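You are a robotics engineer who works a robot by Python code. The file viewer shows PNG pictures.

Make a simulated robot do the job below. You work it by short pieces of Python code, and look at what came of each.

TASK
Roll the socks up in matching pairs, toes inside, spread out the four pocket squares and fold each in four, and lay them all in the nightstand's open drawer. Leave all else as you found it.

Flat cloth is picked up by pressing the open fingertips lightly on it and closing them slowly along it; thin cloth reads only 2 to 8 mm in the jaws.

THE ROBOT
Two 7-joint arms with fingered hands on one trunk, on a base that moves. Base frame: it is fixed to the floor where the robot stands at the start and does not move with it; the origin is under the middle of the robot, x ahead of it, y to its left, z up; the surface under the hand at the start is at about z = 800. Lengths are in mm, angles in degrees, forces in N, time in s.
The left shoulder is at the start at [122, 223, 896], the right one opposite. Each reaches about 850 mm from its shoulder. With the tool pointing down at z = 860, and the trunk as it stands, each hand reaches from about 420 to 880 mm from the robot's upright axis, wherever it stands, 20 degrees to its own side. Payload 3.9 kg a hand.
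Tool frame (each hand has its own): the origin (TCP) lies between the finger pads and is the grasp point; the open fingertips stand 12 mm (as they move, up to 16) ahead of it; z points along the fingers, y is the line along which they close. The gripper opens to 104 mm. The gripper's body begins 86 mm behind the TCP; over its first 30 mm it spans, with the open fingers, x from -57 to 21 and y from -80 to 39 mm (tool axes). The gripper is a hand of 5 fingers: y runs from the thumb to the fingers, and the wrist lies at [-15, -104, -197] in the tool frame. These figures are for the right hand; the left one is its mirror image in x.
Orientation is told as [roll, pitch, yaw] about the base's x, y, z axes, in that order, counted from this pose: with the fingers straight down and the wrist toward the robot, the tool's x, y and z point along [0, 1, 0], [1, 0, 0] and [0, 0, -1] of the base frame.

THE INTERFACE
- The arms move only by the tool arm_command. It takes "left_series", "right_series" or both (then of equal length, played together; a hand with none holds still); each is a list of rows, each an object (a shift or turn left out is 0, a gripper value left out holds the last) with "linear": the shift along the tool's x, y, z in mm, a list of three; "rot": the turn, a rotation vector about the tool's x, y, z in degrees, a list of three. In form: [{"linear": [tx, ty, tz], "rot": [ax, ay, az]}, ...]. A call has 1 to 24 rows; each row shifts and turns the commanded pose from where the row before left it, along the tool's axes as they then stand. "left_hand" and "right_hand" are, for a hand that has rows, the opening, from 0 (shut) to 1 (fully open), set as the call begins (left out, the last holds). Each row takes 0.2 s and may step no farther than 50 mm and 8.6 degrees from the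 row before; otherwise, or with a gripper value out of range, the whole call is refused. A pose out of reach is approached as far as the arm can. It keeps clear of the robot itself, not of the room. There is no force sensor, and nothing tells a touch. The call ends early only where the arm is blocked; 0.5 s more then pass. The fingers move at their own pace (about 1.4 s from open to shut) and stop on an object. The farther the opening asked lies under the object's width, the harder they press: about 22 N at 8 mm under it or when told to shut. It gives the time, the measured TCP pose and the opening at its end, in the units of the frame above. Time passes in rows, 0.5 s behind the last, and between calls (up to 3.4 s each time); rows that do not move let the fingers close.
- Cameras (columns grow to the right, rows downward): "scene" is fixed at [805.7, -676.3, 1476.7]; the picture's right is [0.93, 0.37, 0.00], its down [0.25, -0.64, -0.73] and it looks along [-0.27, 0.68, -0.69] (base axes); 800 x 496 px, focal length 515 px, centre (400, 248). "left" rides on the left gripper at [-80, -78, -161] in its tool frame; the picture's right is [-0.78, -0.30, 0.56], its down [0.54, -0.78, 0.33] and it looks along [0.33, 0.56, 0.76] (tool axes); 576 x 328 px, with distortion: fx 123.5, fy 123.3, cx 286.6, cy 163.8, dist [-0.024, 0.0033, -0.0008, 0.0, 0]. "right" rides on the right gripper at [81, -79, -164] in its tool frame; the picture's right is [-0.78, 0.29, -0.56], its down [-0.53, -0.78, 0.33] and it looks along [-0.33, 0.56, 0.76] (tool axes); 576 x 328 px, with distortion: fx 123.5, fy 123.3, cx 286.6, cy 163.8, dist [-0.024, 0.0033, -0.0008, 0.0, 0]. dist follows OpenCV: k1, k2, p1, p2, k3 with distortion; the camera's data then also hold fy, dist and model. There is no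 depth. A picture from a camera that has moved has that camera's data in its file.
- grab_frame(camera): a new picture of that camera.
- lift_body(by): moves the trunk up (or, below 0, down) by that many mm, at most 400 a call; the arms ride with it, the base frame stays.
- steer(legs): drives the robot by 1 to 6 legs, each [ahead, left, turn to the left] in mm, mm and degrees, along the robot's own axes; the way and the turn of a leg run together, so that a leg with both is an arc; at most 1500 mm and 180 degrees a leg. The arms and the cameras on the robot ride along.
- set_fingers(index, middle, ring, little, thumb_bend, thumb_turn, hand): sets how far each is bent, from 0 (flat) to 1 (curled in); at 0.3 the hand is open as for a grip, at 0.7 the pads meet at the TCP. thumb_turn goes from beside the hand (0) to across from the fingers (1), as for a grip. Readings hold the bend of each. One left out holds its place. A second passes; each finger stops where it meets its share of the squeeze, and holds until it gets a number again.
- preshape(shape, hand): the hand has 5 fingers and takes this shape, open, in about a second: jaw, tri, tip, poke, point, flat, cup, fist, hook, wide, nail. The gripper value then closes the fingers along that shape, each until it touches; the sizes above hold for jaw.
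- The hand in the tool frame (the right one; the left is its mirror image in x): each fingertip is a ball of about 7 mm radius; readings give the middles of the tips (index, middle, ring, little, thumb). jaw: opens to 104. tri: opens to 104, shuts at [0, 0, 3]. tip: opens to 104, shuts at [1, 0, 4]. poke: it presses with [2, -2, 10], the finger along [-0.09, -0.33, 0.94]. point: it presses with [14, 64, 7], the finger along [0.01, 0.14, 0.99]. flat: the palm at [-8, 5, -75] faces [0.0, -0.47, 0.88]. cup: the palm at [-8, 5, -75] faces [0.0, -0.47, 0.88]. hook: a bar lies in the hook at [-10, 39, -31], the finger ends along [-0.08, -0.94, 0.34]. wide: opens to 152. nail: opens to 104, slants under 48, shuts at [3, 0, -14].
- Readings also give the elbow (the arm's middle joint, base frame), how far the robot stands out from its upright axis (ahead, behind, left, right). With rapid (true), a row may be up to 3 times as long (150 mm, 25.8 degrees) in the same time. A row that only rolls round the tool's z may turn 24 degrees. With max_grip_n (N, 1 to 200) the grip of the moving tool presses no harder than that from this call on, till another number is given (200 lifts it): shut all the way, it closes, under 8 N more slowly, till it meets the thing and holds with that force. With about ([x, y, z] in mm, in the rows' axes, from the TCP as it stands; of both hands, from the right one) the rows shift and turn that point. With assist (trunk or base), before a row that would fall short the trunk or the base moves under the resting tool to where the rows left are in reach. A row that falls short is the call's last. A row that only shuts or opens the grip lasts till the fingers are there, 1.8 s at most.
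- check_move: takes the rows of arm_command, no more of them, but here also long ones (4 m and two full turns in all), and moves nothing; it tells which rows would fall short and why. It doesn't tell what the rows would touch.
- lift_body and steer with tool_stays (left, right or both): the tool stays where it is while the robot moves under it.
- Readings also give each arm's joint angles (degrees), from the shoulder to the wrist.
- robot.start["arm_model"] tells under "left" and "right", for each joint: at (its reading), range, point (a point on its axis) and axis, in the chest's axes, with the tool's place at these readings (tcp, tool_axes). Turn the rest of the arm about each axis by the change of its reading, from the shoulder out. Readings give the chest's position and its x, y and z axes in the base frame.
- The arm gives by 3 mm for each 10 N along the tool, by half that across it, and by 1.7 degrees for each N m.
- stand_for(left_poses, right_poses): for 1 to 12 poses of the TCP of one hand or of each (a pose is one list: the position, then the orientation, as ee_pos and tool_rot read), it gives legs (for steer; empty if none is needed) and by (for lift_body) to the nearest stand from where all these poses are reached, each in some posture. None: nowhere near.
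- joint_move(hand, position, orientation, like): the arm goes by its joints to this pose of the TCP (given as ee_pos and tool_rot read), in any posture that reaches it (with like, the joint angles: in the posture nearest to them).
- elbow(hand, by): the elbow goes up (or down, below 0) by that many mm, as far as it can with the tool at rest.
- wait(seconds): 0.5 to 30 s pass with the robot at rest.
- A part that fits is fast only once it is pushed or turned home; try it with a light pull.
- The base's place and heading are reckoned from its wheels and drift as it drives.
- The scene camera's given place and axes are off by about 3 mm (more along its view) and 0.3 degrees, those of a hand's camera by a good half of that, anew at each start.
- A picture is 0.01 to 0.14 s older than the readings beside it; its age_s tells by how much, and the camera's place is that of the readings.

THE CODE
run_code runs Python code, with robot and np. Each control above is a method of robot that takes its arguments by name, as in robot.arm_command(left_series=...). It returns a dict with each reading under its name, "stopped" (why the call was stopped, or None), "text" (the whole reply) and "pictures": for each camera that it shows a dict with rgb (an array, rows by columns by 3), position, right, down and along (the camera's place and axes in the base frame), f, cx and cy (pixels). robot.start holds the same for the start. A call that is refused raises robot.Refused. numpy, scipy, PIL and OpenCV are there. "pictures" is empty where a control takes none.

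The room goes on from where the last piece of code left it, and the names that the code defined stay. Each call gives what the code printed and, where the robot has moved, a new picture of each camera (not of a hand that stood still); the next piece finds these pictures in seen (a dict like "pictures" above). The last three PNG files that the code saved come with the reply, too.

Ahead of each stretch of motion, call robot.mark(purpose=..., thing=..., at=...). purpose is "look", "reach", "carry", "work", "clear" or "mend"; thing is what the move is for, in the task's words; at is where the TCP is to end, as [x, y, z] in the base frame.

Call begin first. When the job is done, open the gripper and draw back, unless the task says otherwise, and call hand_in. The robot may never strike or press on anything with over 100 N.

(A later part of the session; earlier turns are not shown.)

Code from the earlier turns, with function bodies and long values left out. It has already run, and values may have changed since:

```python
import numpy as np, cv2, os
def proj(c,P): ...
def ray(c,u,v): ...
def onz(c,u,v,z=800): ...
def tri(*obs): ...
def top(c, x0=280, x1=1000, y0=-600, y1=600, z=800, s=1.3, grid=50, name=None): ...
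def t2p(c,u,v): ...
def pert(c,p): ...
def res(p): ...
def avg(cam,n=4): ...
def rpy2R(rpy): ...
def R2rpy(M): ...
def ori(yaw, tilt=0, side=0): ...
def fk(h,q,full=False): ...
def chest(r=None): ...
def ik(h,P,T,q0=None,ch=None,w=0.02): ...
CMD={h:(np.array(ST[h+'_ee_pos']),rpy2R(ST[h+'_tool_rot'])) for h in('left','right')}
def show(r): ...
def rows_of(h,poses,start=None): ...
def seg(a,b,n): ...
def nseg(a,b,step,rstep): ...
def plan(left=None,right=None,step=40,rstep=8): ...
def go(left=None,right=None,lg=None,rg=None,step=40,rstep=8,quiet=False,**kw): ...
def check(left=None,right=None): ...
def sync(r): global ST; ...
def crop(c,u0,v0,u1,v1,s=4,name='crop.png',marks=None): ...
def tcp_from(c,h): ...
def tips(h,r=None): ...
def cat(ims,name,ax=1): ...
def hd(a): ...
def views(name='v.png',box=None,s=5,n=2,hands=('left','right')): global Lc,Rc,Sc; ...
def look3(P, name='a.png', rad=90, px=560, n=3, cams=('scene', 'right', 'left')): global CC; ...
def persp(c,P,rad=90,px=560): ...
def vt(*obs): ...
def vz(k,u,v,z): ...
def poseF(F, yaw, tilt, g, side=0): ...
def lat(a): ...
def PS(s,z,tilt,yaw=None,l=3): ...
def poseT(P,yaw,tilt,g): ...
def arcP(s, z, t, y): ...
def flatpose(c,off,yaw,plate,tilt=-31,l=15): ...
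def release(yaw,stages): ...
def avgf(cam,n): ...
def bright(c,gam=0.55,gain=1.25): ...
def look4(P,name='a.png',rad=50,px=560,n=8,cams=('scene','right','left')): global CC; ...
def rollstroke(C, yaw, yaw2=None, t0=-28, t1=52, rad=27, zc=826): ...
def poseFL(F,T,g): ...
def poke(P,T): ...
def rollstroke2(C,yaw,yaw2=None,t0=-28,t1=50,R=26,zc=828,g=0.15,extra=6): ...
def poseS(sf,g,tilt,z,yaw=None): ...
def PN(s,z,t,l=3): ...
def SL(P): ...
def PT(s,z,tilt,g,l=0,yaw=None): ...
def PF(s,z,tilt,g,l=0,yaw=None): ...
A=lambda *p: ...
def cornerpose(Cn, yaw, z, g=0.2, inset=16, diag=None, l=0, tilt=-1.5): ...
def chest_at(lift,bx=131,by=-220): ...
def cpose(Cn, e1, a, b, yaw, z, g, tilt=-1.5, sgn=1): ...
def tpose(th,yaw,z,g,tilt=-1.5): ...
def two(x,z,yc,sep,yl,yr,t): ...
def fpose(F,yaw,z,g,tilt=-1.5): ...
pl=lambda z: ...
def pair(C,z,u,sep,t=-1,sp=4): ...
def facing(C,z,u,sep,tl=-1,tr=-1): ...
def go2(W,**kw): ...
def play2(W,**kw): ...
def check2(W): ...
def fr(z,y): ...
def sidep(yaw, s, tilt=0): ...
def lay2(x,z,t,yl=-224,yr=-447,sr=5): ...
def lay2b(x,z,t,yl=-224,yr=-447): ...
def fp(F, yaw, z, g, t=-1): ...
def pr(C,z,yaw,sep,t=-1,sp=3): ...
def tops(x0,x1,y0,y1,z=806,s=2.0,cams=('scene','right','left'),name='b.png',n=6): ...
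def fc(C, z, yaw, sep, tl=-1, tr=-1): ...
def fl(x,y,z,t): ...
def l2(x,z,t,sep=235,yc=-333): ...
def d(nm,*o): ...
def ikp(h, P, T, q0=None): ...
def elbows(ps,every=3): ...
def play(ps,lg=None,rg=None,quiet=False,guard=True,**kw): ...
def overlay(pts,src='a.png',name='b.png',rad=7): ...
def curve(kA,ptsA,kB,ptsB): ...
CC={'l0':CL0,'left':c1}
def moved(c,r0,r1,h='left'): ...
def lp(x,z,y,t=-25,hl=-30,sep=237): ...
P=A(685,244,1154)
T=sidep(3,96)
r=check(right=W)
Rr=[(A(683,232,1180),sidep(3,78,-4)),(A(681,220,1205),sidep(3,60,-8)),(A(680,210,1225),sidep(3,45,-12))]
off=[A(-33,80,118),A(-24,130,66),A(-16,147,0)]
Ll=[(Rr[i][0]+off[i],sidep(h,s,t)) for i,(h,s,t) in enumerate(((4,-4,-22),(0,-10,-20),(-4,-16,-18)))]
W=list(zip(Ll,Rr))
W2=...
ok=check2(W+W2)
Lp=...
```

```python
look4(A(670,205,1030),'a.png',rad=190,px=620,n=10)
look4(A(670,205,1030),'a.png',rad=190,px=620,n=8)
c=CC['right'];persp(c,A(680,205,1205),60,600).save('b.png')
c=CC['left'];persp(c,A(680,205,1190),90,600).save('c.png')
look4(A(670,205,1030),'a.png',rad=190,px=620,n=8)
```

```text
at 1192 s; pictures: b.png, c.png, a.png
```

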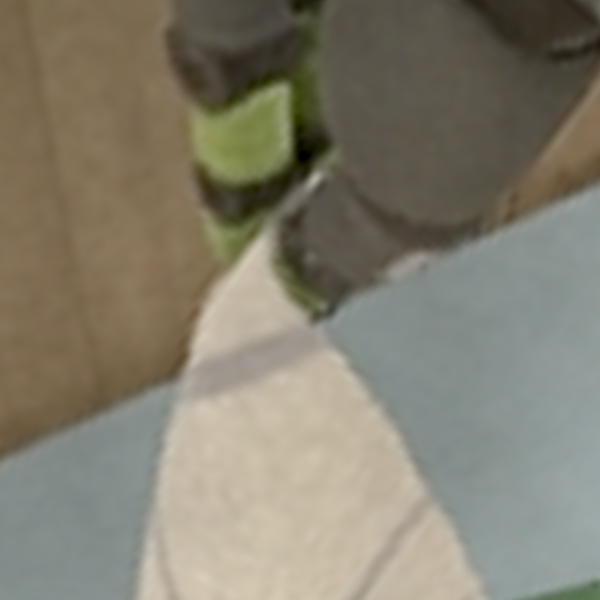

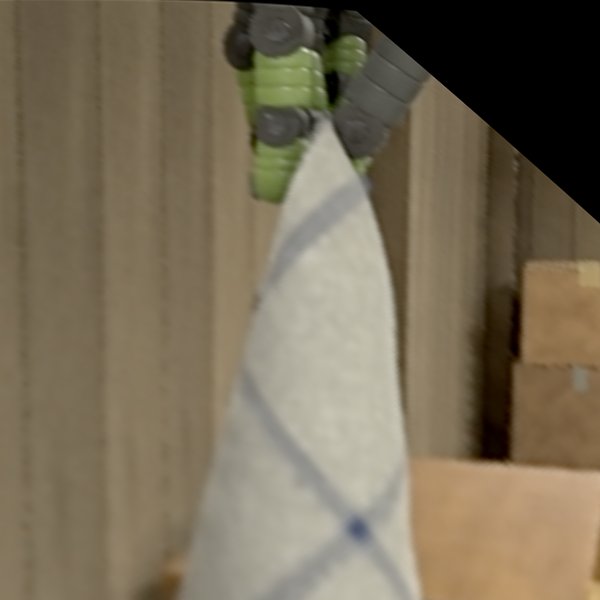

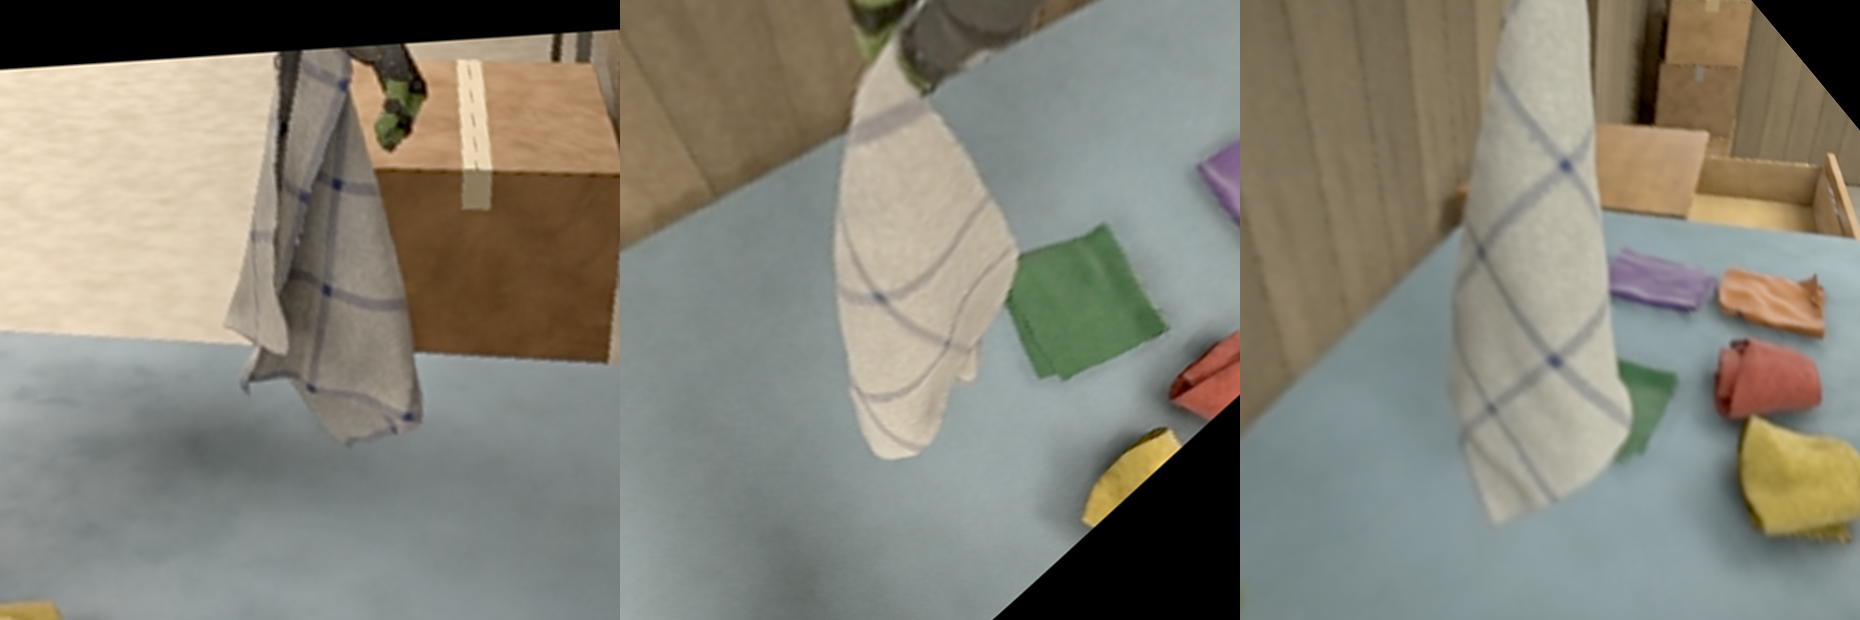

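```python
look4(A(655,190,990),'a.png',rad=110,px=900,n=16,cams=('scene','right'))
```

```text
at 1192 s; pictures: a.png
```

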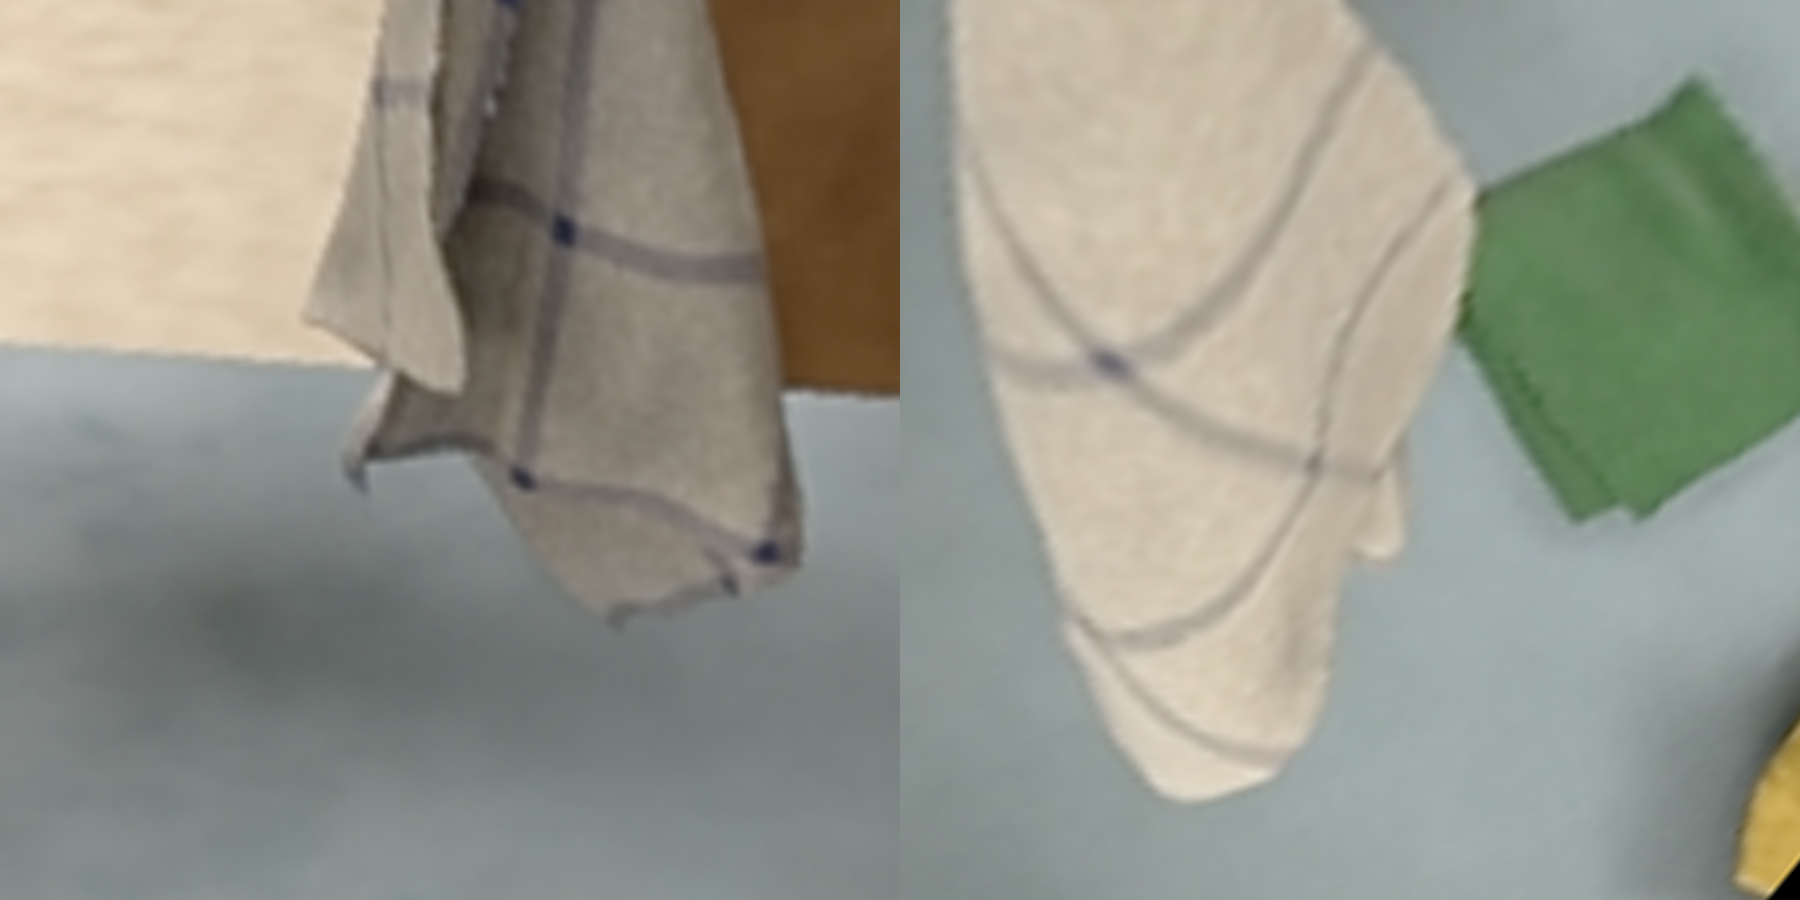

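```python
def onsph(k,u,v,C,R):
    c,uu,vv=vt((k,u,v)); o=c['position']; dd=c['along']+(uu-c['cx'])/c['f']*c['right']+(vv-c['cy'])/c['f']*c['down']; dd/=np.linalg.norm(dd)
    b=dd@(o-C); disc=b*b-((o-C)@(o-C)-R*R)
    if disc<0: return None
    return [(o+dd*t).round(1) for t in (-b-np.sqrt(disc),-b+np.sqrt(disc))]
for R in (245,255,262): print('A',R,onsph('scene',462,388,Lp,R))
for R in (245,255,262): print('B',R,onsph('scene',365,490,Lp,R))
for R in (262,270): print('A1 (stripe on lower edge)',R,onsph('scene',388,362,Lp,R))
for R in (280,290): print('sil',R,onsph('scene',305,320,Lp,R))
d('sil',('scene',305,320),('right',1280,772))
d('B?',('scene',350,460),('right',1385,562))
d('A?',('scene',462,388),('right',1475,195))
d('A?',('scene',462,388),('right',1385,562))
```

```text
A 245 [array([ 692.9,  -14.5, 1117.9]), array([650.6, 232.7, 984.4])]
A 255 [array([ 695.4,  -28.9, 1125.7]), array([648.2, 247.2, 976.5])]
A 262 [array([ 697. ,  -38.5, 1130.9]), array([646.5, 256.8, 971.4])]
B 245 [array([ 670.1,    7. , 1082. ]), array([637.3, 172.1, 987. ])]
B 255 [array([ 674. ,  -12.7, 1093.4]), array([633.3, 191.8, 975.7])]
B 262 [array([ 676.5,  -24.9, 1100.4]), array([630.9, 204. , 968.6])]
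A1 (stripe on lower edge) 262 [array([ 684.1,  -41.1, 1136.3]), array([626.3, 260. , 975.5])]
A1 (stripe on lower edge) 270 [array([ 686.1,  -51.5, 1141.8]), array([624.3, 270.4, 970. ])]
sil 280 [array([ 674.6,  -66.2, 1156.4]), array([598.3, 288. , 971.4])]
sil 290 [array([ 677.1,  -78. , 1162.6]), array([595.7, 299.8, 965.2])]
sil [606.1 253.2 989.6] [0.3, 0.3] 252
B? [629.1 199.9 979.6] [1.1, 1.1] 252
A? [ 668.4  138.9 1035.7] [1.7, 1.7] 202
A? [641.  206.4 994.6] [14.1, 14.1] 235
at 1192 s; pictures: none, as the robot has not moved
```

```python
W=[((A(690,400,1070),sidep(-28,-50,-3)),(A(620,203,1230),sidep(50,0,-14))),
   ((A(705,270,1085),sidep(-52,-58,0)),(A(560,200,1232),sidep(100,0,-10)))]
ok=check2(W);print(ok)
print(elbows(plan([w[0] for w in W],[w[1] for w in W])))
if ok:
    robot.mark(purpose='reach',thing='second corner of grey pocket square',at=[705,270,1085])
    go2(W,step=30,rstep=6.5,lg=.3,max_grip_n=7)
    Lp=CMD['right'][0]
    for i in range(2): look4(A(590,200,1060),'a.png',rad=170,px=620,n=8)
```

```text
every row is in reach
left fingertips at the last pose, as now bent (base frame): [[721.0, 243.0, 1088.0], [728.0, 248.0, 1073.0], [737.0, 255.0, 1062.0], [754.0, 264.0, 1055.0], [683.0, 298.0, 1083.0]]
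right fingertips at the last pose, as now bent (base frame): [[552.0, 203.0, 1227.0], [572.0, 203.0, 1226.0], [588.0, 205.0, 1231.0], [602.0, 207.0, 1243.0], [561.0, 194.0, 1226.0]]
True
{'left': array([[ 294.,  698., 1087.],
       [ 358.,  658., 1044.],
       [ 408.,  616., 1051.],
       [ 450.,  566., 1070.],
       [ 486.,  489., 1103.]]), 'right': array([[ 427., -114., 1292.],
       [ 434., -154., 1262.],
       [ 445., -164., 1234.],
       [ 457., -151., 1217.],
       [ 464., -126., 1217.]])}
t 1196.5 stopped None
left [706.4, 272.7, 1084.4] [-58.1, -0.2, -52.1] w 32.0 err [ 1.4  2.7 -0.6] bend [0.58, 0.58, 0.58, 0.58, 0.58, 1.0] q [98, 24, -72, 35, 141, -94, -9]
right [559.9, 200.1, 1230.9] [-0.2, -9.6, 99.9] w 0.0 err [-0.1  0.1 -1.1] bend [0.68, 0.71, 0.72, 0.72, 0.7, 1.0] q [111, 13, -51, 70, 118, -94, -26]
at 1198 s; pictures: scene, right, left, a.png
```

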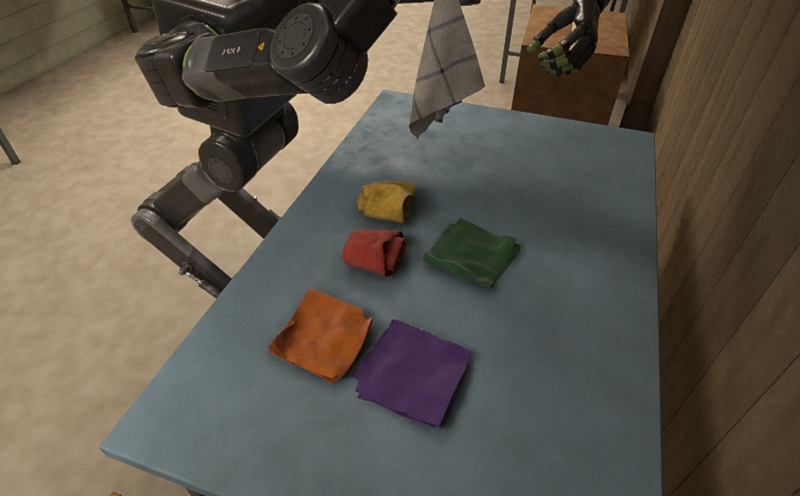

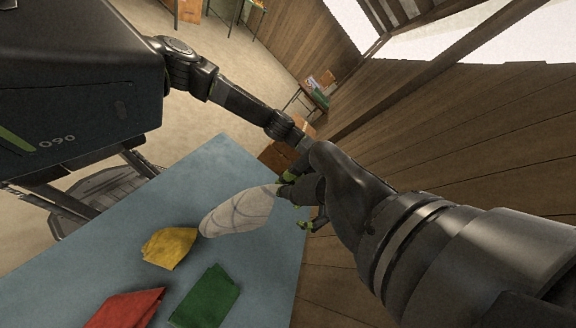

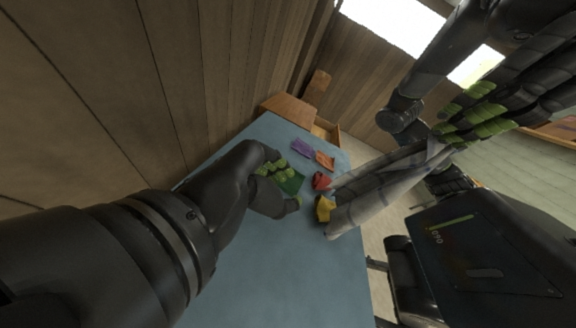

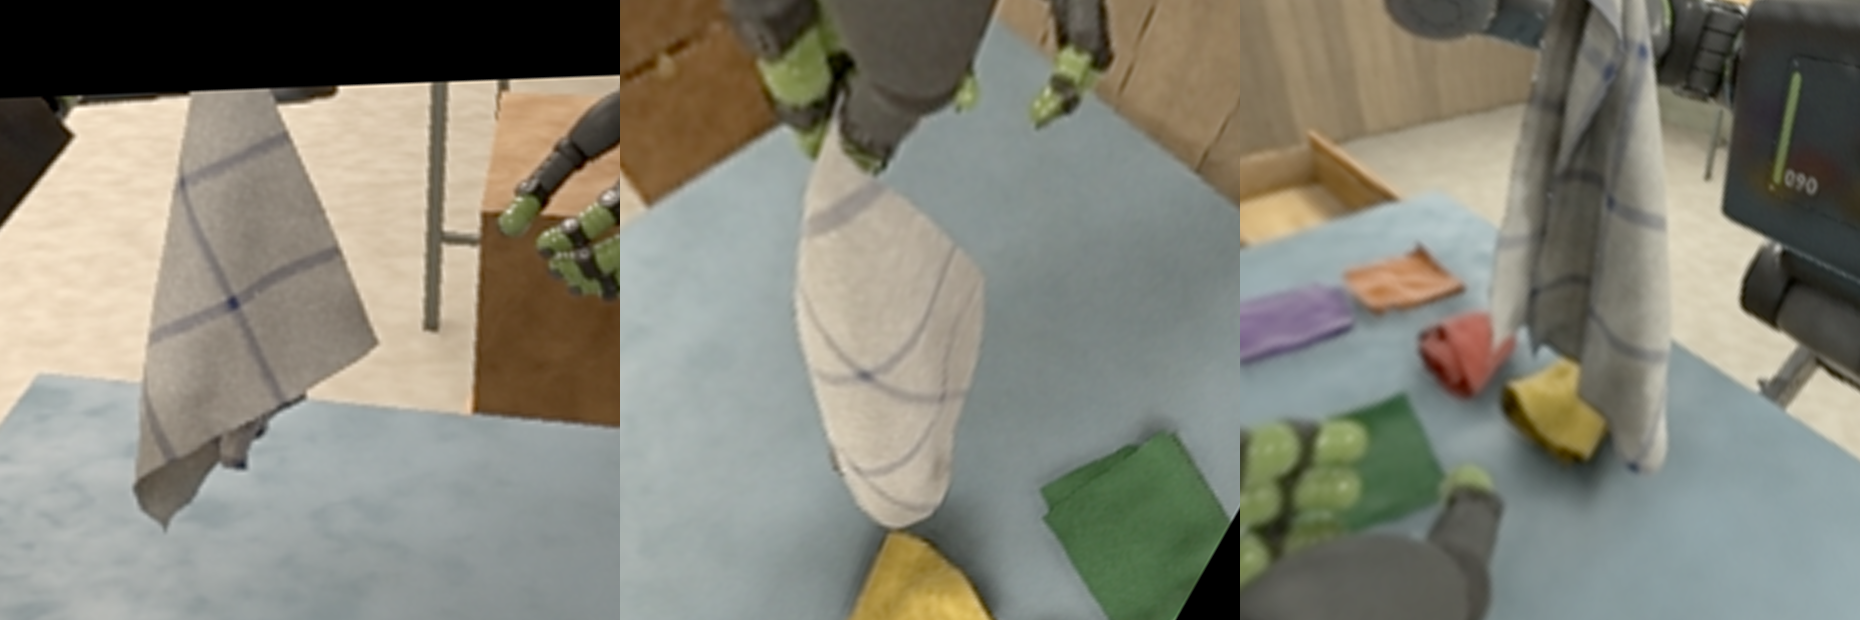

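```python
d('tip',('scene',379,344),('left',1497,347))
d('tip3',('scene',379,344),('right',984,282),('left',1497,347))
d('E2 stripe',('scene',341,250),('left',1530,240))
d('lower stripe',('scene',283,403),('right',958,398))
d('cross',('scene',233,302),('right',945,398))
look4(A(625,190,1045),'a.png',rad=70,px=620,n=16)
```

```text
tip [ 626.4  197.2 1046.9] [3.5, 3.5] 197
tip3 [ 627.5  198.1 1047.7] [3.4, 1.8, 4.0] 196
E2 stripe [ 604.1  196.6 1102.3] [5.1, 5.1] 137
lower stripe [ 581.8  161.6 1020. ] [2.7, 2.7] 217
cross [ 560.3  150.9 1083.1] [0.3, 0.3] 157
at 1198 s; pictures: a.png
```

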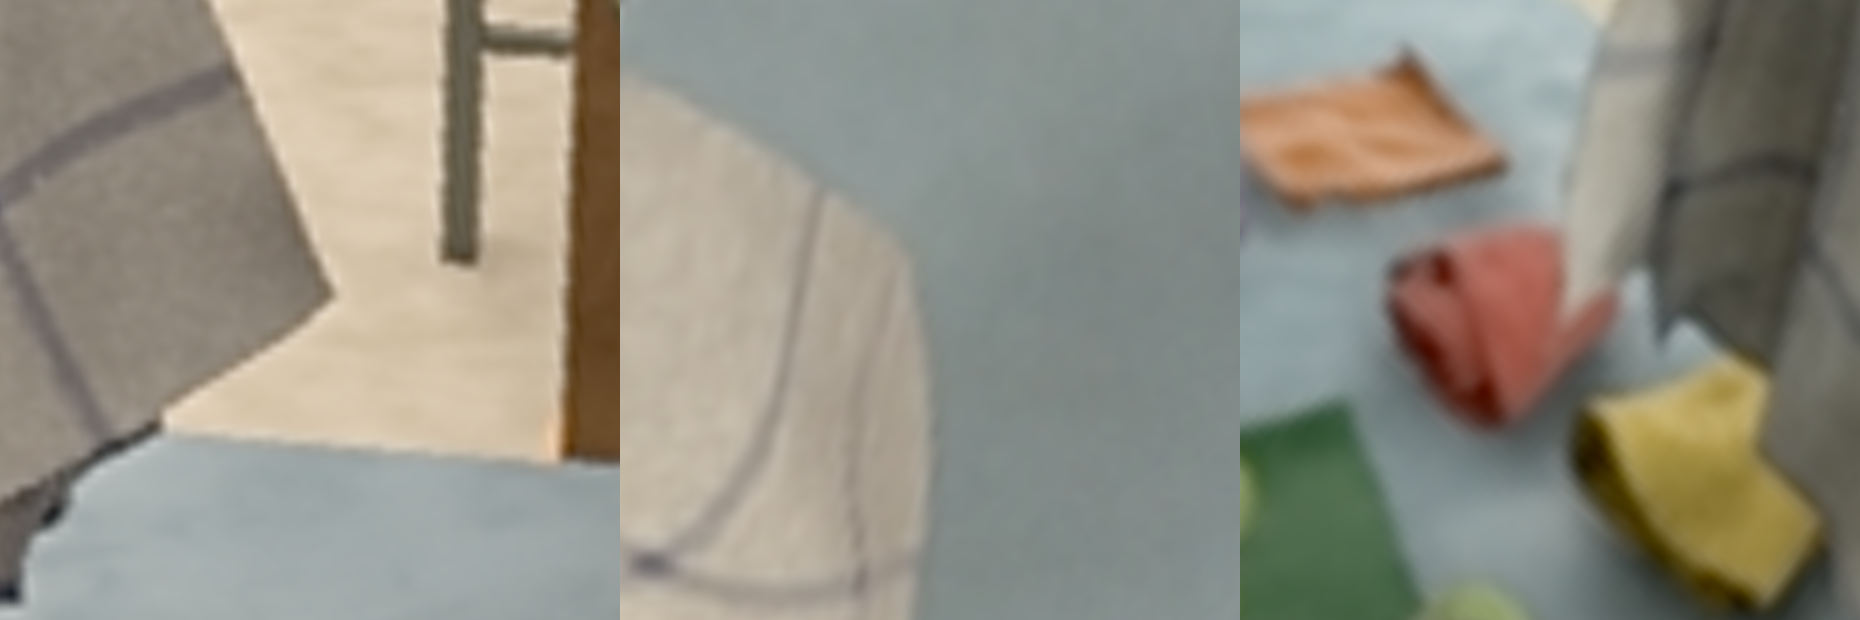

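```python
d('tip',('scene',335,297),('left',1566,320))
d('E2s',('scene',237,72),('right',903,250))
d('E2s L',('scene',237,72),('left',1700,50))
d('E2s 3',('scene',237,72),('right',903,250),('left',1700,50))
d('low',('scene',103,440),('right',922,560))
tip=vt(('scene',335,297),('left',1566,320))[0]
e2=vt(('scene',237,72),('right',903,250),('left',1700,50))[0]-tip; e2/=np.linalg.norm(e2)
e3=vt(('scene',103,440),('right',922,560))[0]-tip; e3/=np.linalg.norm(e3)
print(e2,e3,e2@e3,np.cross(e2,e3))
T=sidep(-52,-58,0);print(T.T)
G=tip+17*e2+17*e3;print(G)
```

```text
tip [ 627.1  197.3 1046.4] [2.5, 2.5] 197
E2s [ 609.4  183.5 1104.2] [0.6, 0.6] 138
E2s L [ 601.4  198.4 1103.1] [7.1, 7.1] 135
E2s 3 [ 603.8  189.7 1103.5] [5.1, 8.3, 11.9] 136
low [ 584.2  158.3 1023.7] [0.2, 0.2] 214
[-0.37497529 -0.12230954  0.91893085] [-0.68901106 -0.62637369 -0.36458161] -5.169465285730679e-05 [ 0.62018592 -0.76986262  0.15060203]
[[ 0.41758208  0.32625088 -0.8480481 ]
 [ 0.61566148 -0.78801075  0.        ]
 [-0.66827102 -0.52211054 -0.52991926]]
[ 609.01223206  184.57238511 1055.8239371 ]
at 1198 s; pictures: none, as the robot has not moved
```

```python
T=sidep(-50,-62,0);P=A(611.5,183.5,1058)
W=[(P-55*T[:,2],T),(P,T)]
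r=check(left=W);print(elbows(plan(W,None,20)))
if 'every row' in r['text']:
    robot.mark(purpose='reach',thing='second corner of grey pocket square',at=P.tolist())
    go(left=W,step=[30,18],max_grip_n=7)
    look4(A(612,187,1056),'a.png',rad=55,px=620,n=10)
```

```text
every row is in reach
left fingertips at the last pose, as now bent (base frame): [[621.0, 165.0, 1061.0], [628.0, 170.0, 1046.0], [637.0, 176.0, 1034.0], [652.0, 187.0, 1026.0], [595.0, 202.0, 1056.0]]
{'left': array([[ 481.,  507., 1082.],
       [ 469.,  520., 1034.],
       [ 456.,  523.,  996.]])}
t 1199.5 stopped None
left [611.5, 185.8, 1057.7] [-62.1, -0.3, -50.1] w 32.0 err [ 0.   2.3 -0.3] bend [0.58, 0.58, 0.58, 0.58, 0.58, 1.0] q [87, 36, -68, 80, 138, -67, 10]
right [559.9, 200.0, 1230.8] [-0.2, -9.7, 99.9] w 0.0 err [-0.1  0.  -1.2] bend [0.68, 0.71, 0.72, 0.72, 0.7, 1.0] q [111, 12, -51, 70, 118, -94, -26]
at 1200 s; pictures: scene, left, a.png
```

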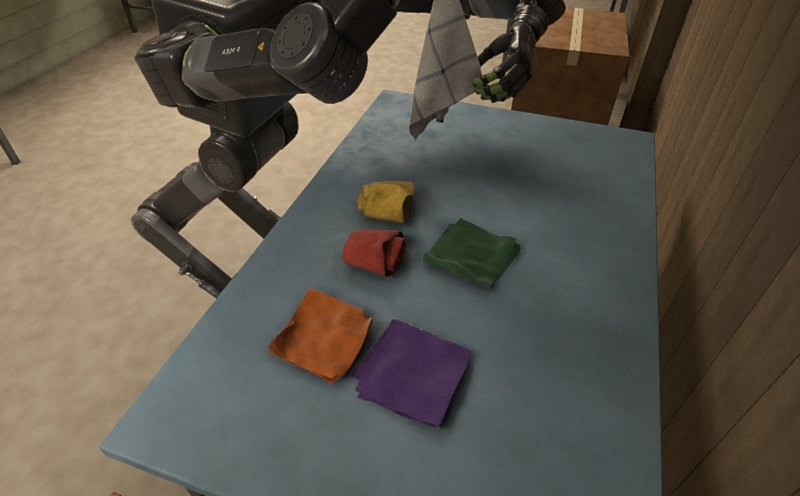

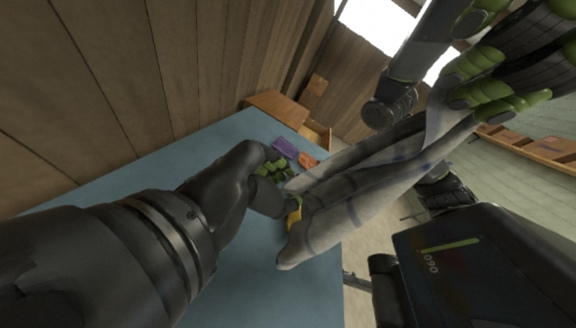

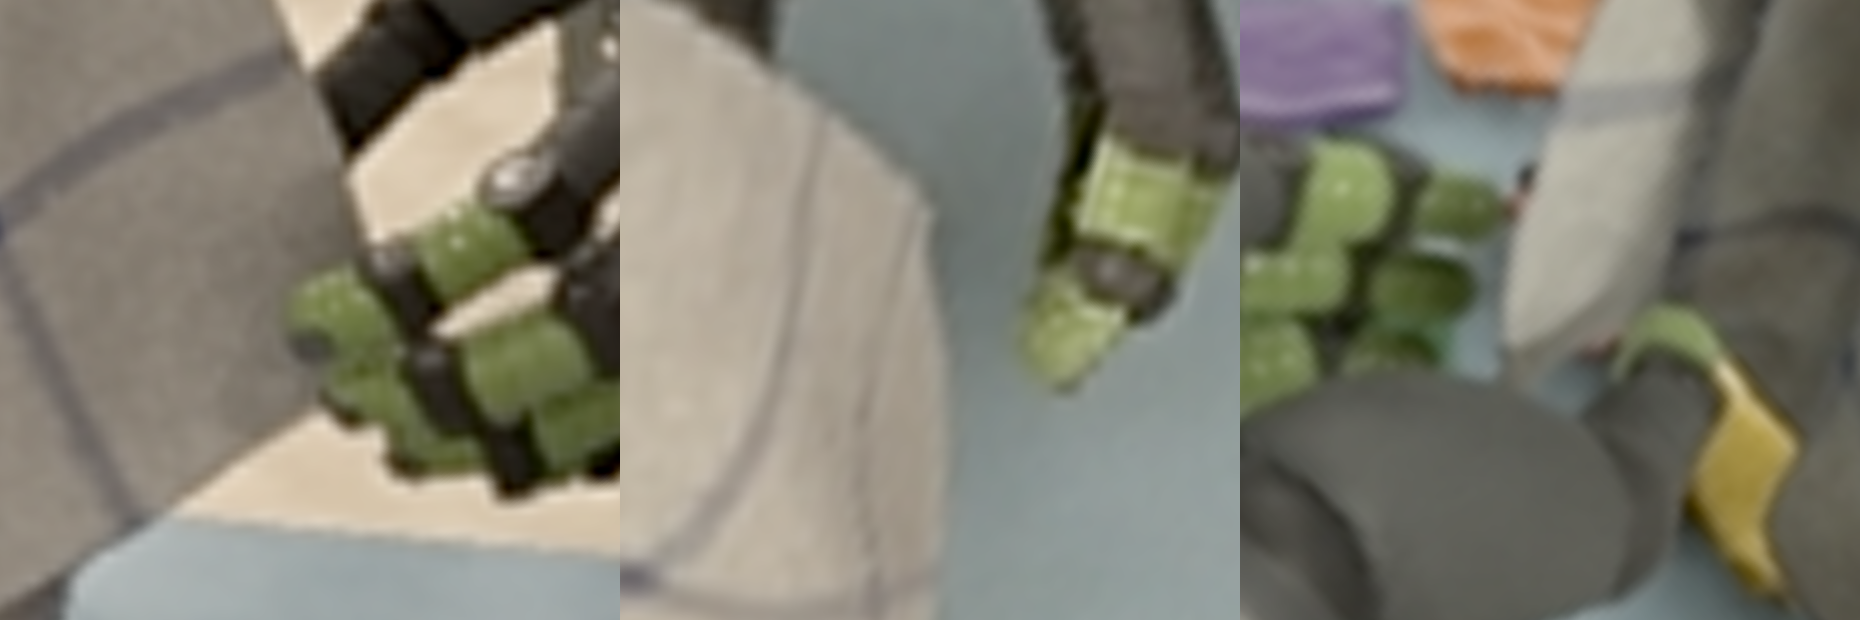

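```python
play(dict(left=[CMD['left']]*4),lg=0,max_grip_n=7)
look4(A(560,200,1210),'b.png',rad=70,px=700,n=8,cams=('right','left'))
look4(A(612,187,1056),'a.png',rad=55,px=620,n=8)
```

```text
t 1202.5 stopped None
left [611.7, 185.9, 1057.7] [-62.1, -0.3, -50.2] w 0.0 err [ 0.2  2.4 -0.3] bend [0.7, 0.71, 0.72, 0.72, 0.7, 1.0] q [87, 36, -68, 80, 138, -67, 10]
right [560.0, 200.0, 1230.8] [-0.2, -9.7, 99.9] w 0.0 err [ 0.   0.  -1.2] bend [0.68, 0.71, 0.72, 0.72, 0.7, 1.0] q [111, 12, -51, 70, 118, -94, -26]
at 1204 s; pictures: scene, left, b.png, a.png
```

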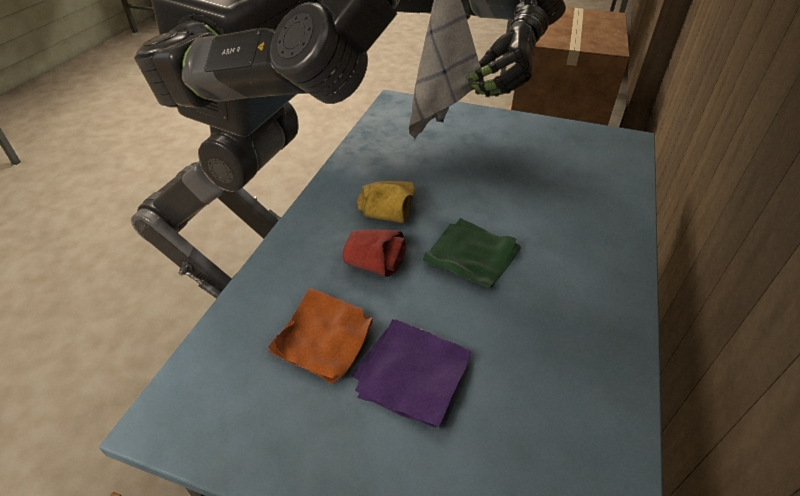

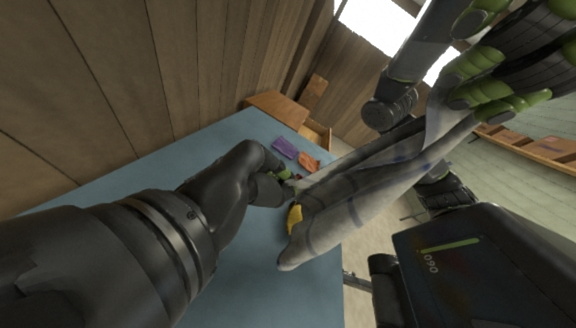

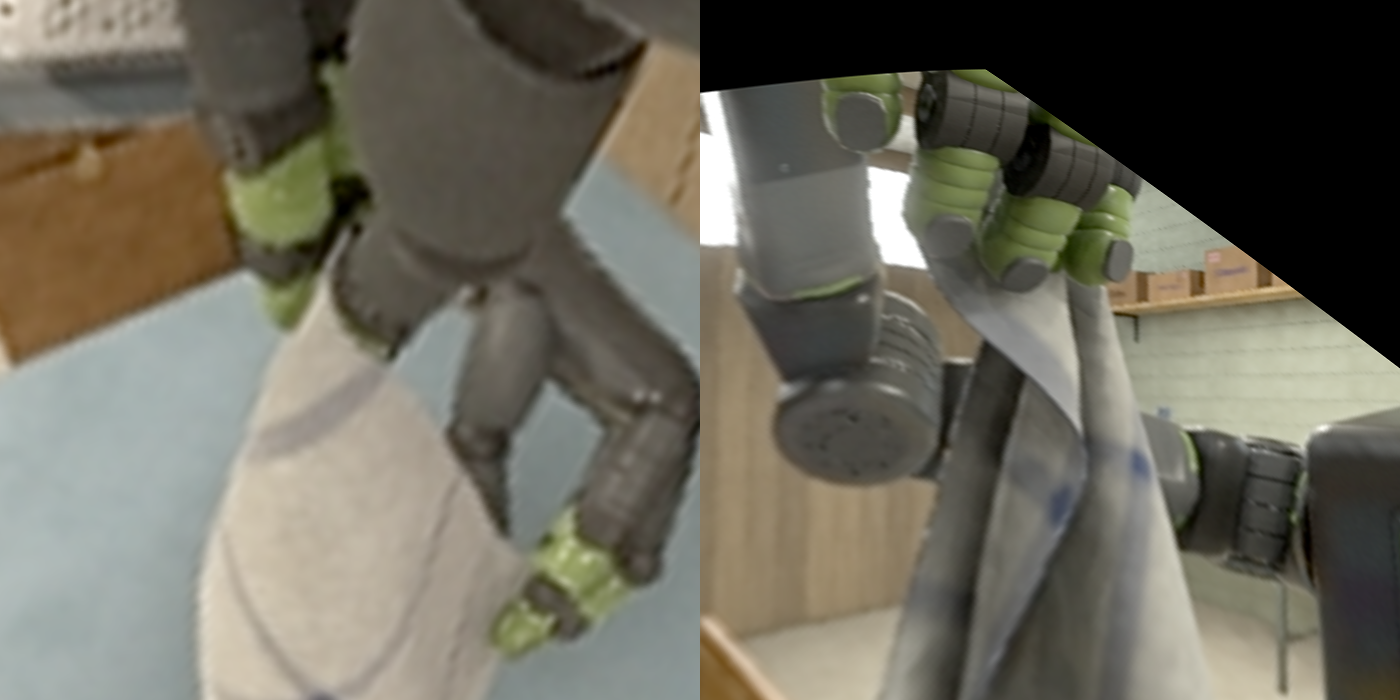

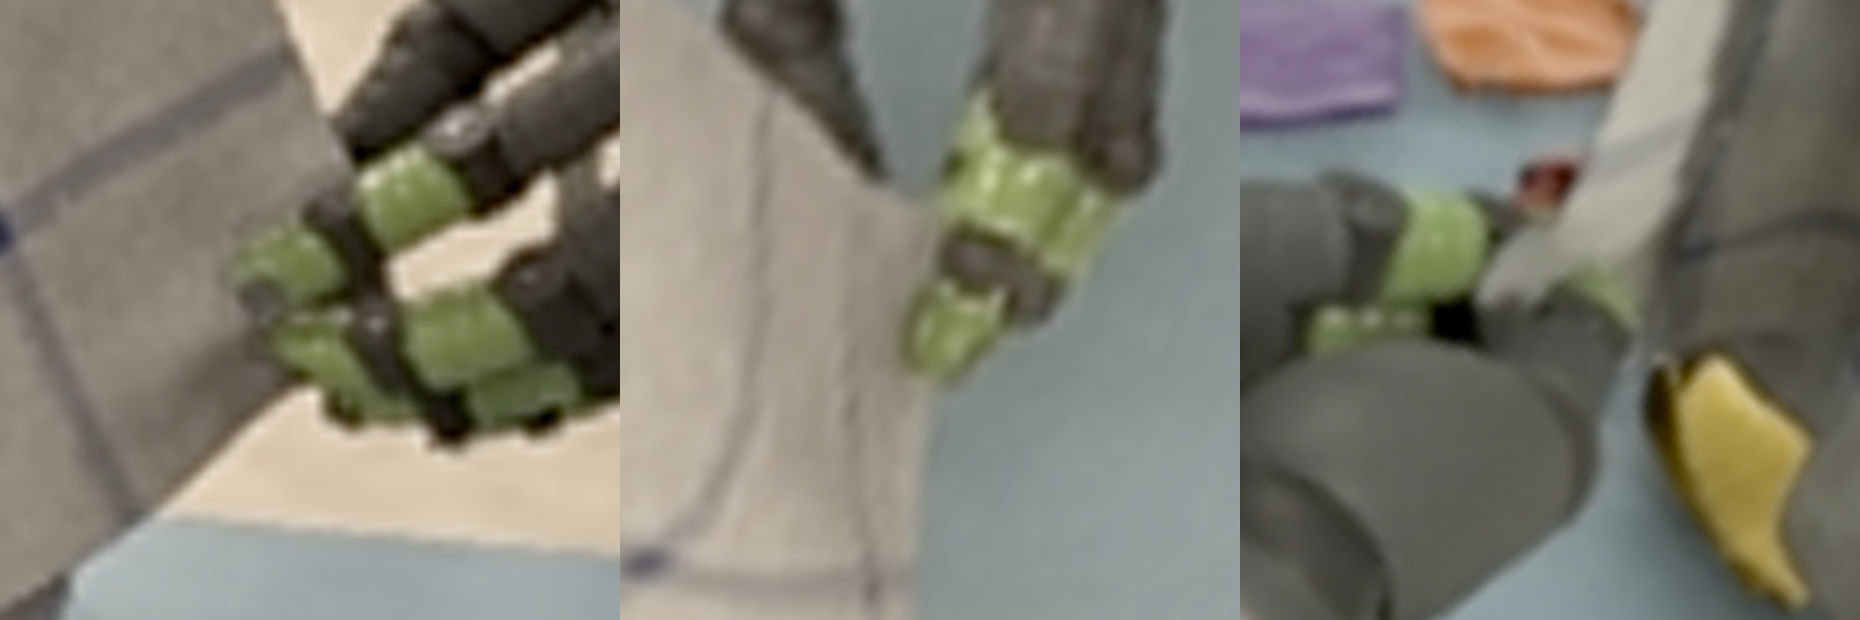

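```python
Rr=[(A(600,185,1230),sidep(80,0,-11)),(A(660,175,1205),sidep(52,0,-14)),(A(720,175,1160),sidep(25,0,-18)),(A(770,180,1115),sidep(5,0,-22))]
off=[A(45,62,-168),A(25,140,-125),A(8,192,-62),A(0,208,0)]
Ll=[(Rr[i][0]+off[i],sidep(h,s,t)) for i,(h,s,t) in enumerate(((-40,-58,-3),(-27,-45,-9),(-14,-28,-16),(-4,-12,-22)))]
W=list(zip(Ll,Rr))
ok=check2(W);print(ok)
print(elbows(plan([w[0] for w in W],[w[1] for w in W])))
if ok:
    robot.mark(purpose='work',thing='spread grey pocket square',at=[770,388,1115])
    go2(W,step=30,rstep=7.5,max_grip_n=7)
    for i in range(2): look4(A(770,284,1000),'a.png',rad=200,px=620,n=8)
```

```text
every row is in reach
left fingertips at the last pose, as now bent (base frame): [[775.0, 383.0, 1113.0], [775.0, 401.0, 1109.0], [773.0, 417.0, 1108.0], [771.0, 434.0, 1117.0], [766.0, 391.0, 1108.0]]
right fingertips at the last pose, as now bent (base frame): [[775.0, 186.0, 1113.0], [774.0, 167.0, 1111.0], [773.0, 151.0, 1115.0], [771.0, 136.0, 1127.0], [765.0, 177.0, 1109.0]]
True
{'left': array([[ 448.,  544., 1003.],
       [ 425.,  583., 1009.],
       [ 402.,  618., 1033.],
       [ 391.,  637., 1066.],
       [ 399.,  632., 1100.],
       [ 402.,  628., 1120.]]), 'right': array([[ 464., -136., 1215.],
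       [ 455., -162., 1214.],
       [ 449., -176., 1216.],
       [ 453., -170., 1213.],
       [ 466., -136., 1208.],
       [ 471., -118., 1206.]])}
t 1207.7 stopped None
left [770.5, 390.8, 1114.2] [-13.3, -21.6, 0.9] w 0.0 err [ 0.5  2.8 -0.8] bend [0.7, 0.71, 0.72, 0.72, 0.7, 1.0] q [113, 53, -86, 95, 67, -56, 54]
right [770.4, 179.6, 1114.9] [-0.5, -22.5, 5.1] w 0.0 err [ 0.4 -0.4 -0.1] bend [0.68, 0.71, 0.72, 0.72, 0.7, 1.0] q [110, 14, -82, 82, 49, -76, 65]
at 1211 s; pictures: scene, right, left, a.png
```

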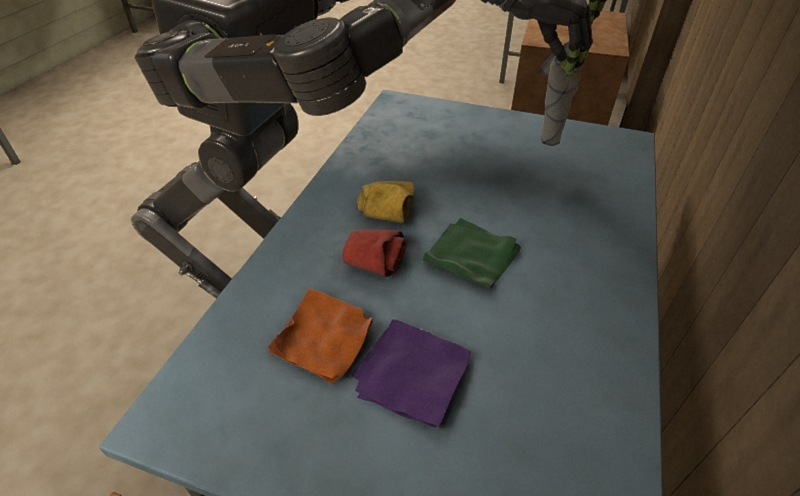

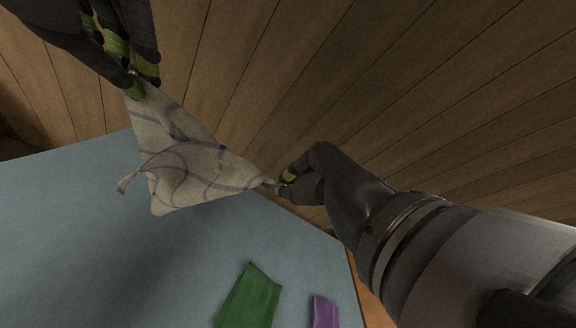

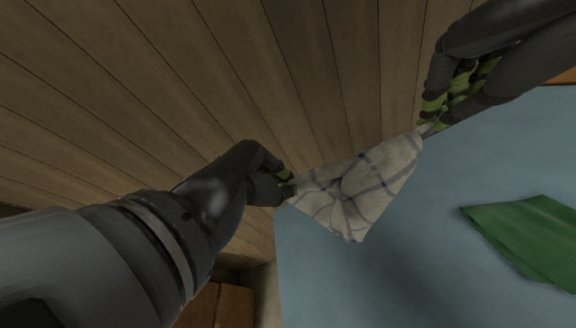

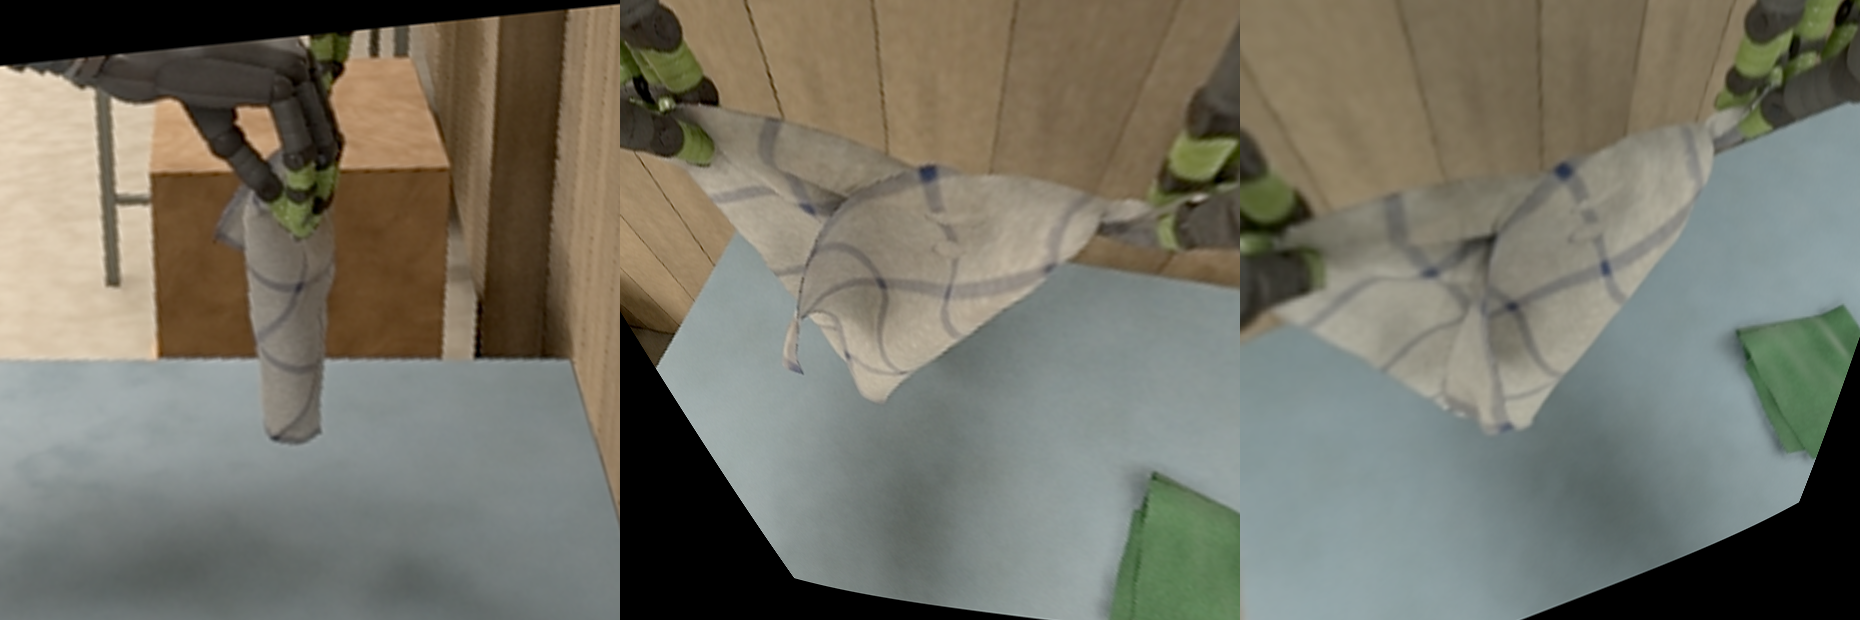

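```python
look4(A(770,270,1060),'a.png',rad=130,px=900,n=20,cams=('right','left'))
look4(A(770,230,1090),'b.png',rad=65,px=900,n=20,cams=('right','left'))
look4(A(770,300,1075),'c.png',rad=65,px=900,n=20,cams=('right','left'))
```

```text
at 1211 s; pictures: a.png, b.png, c.png
```

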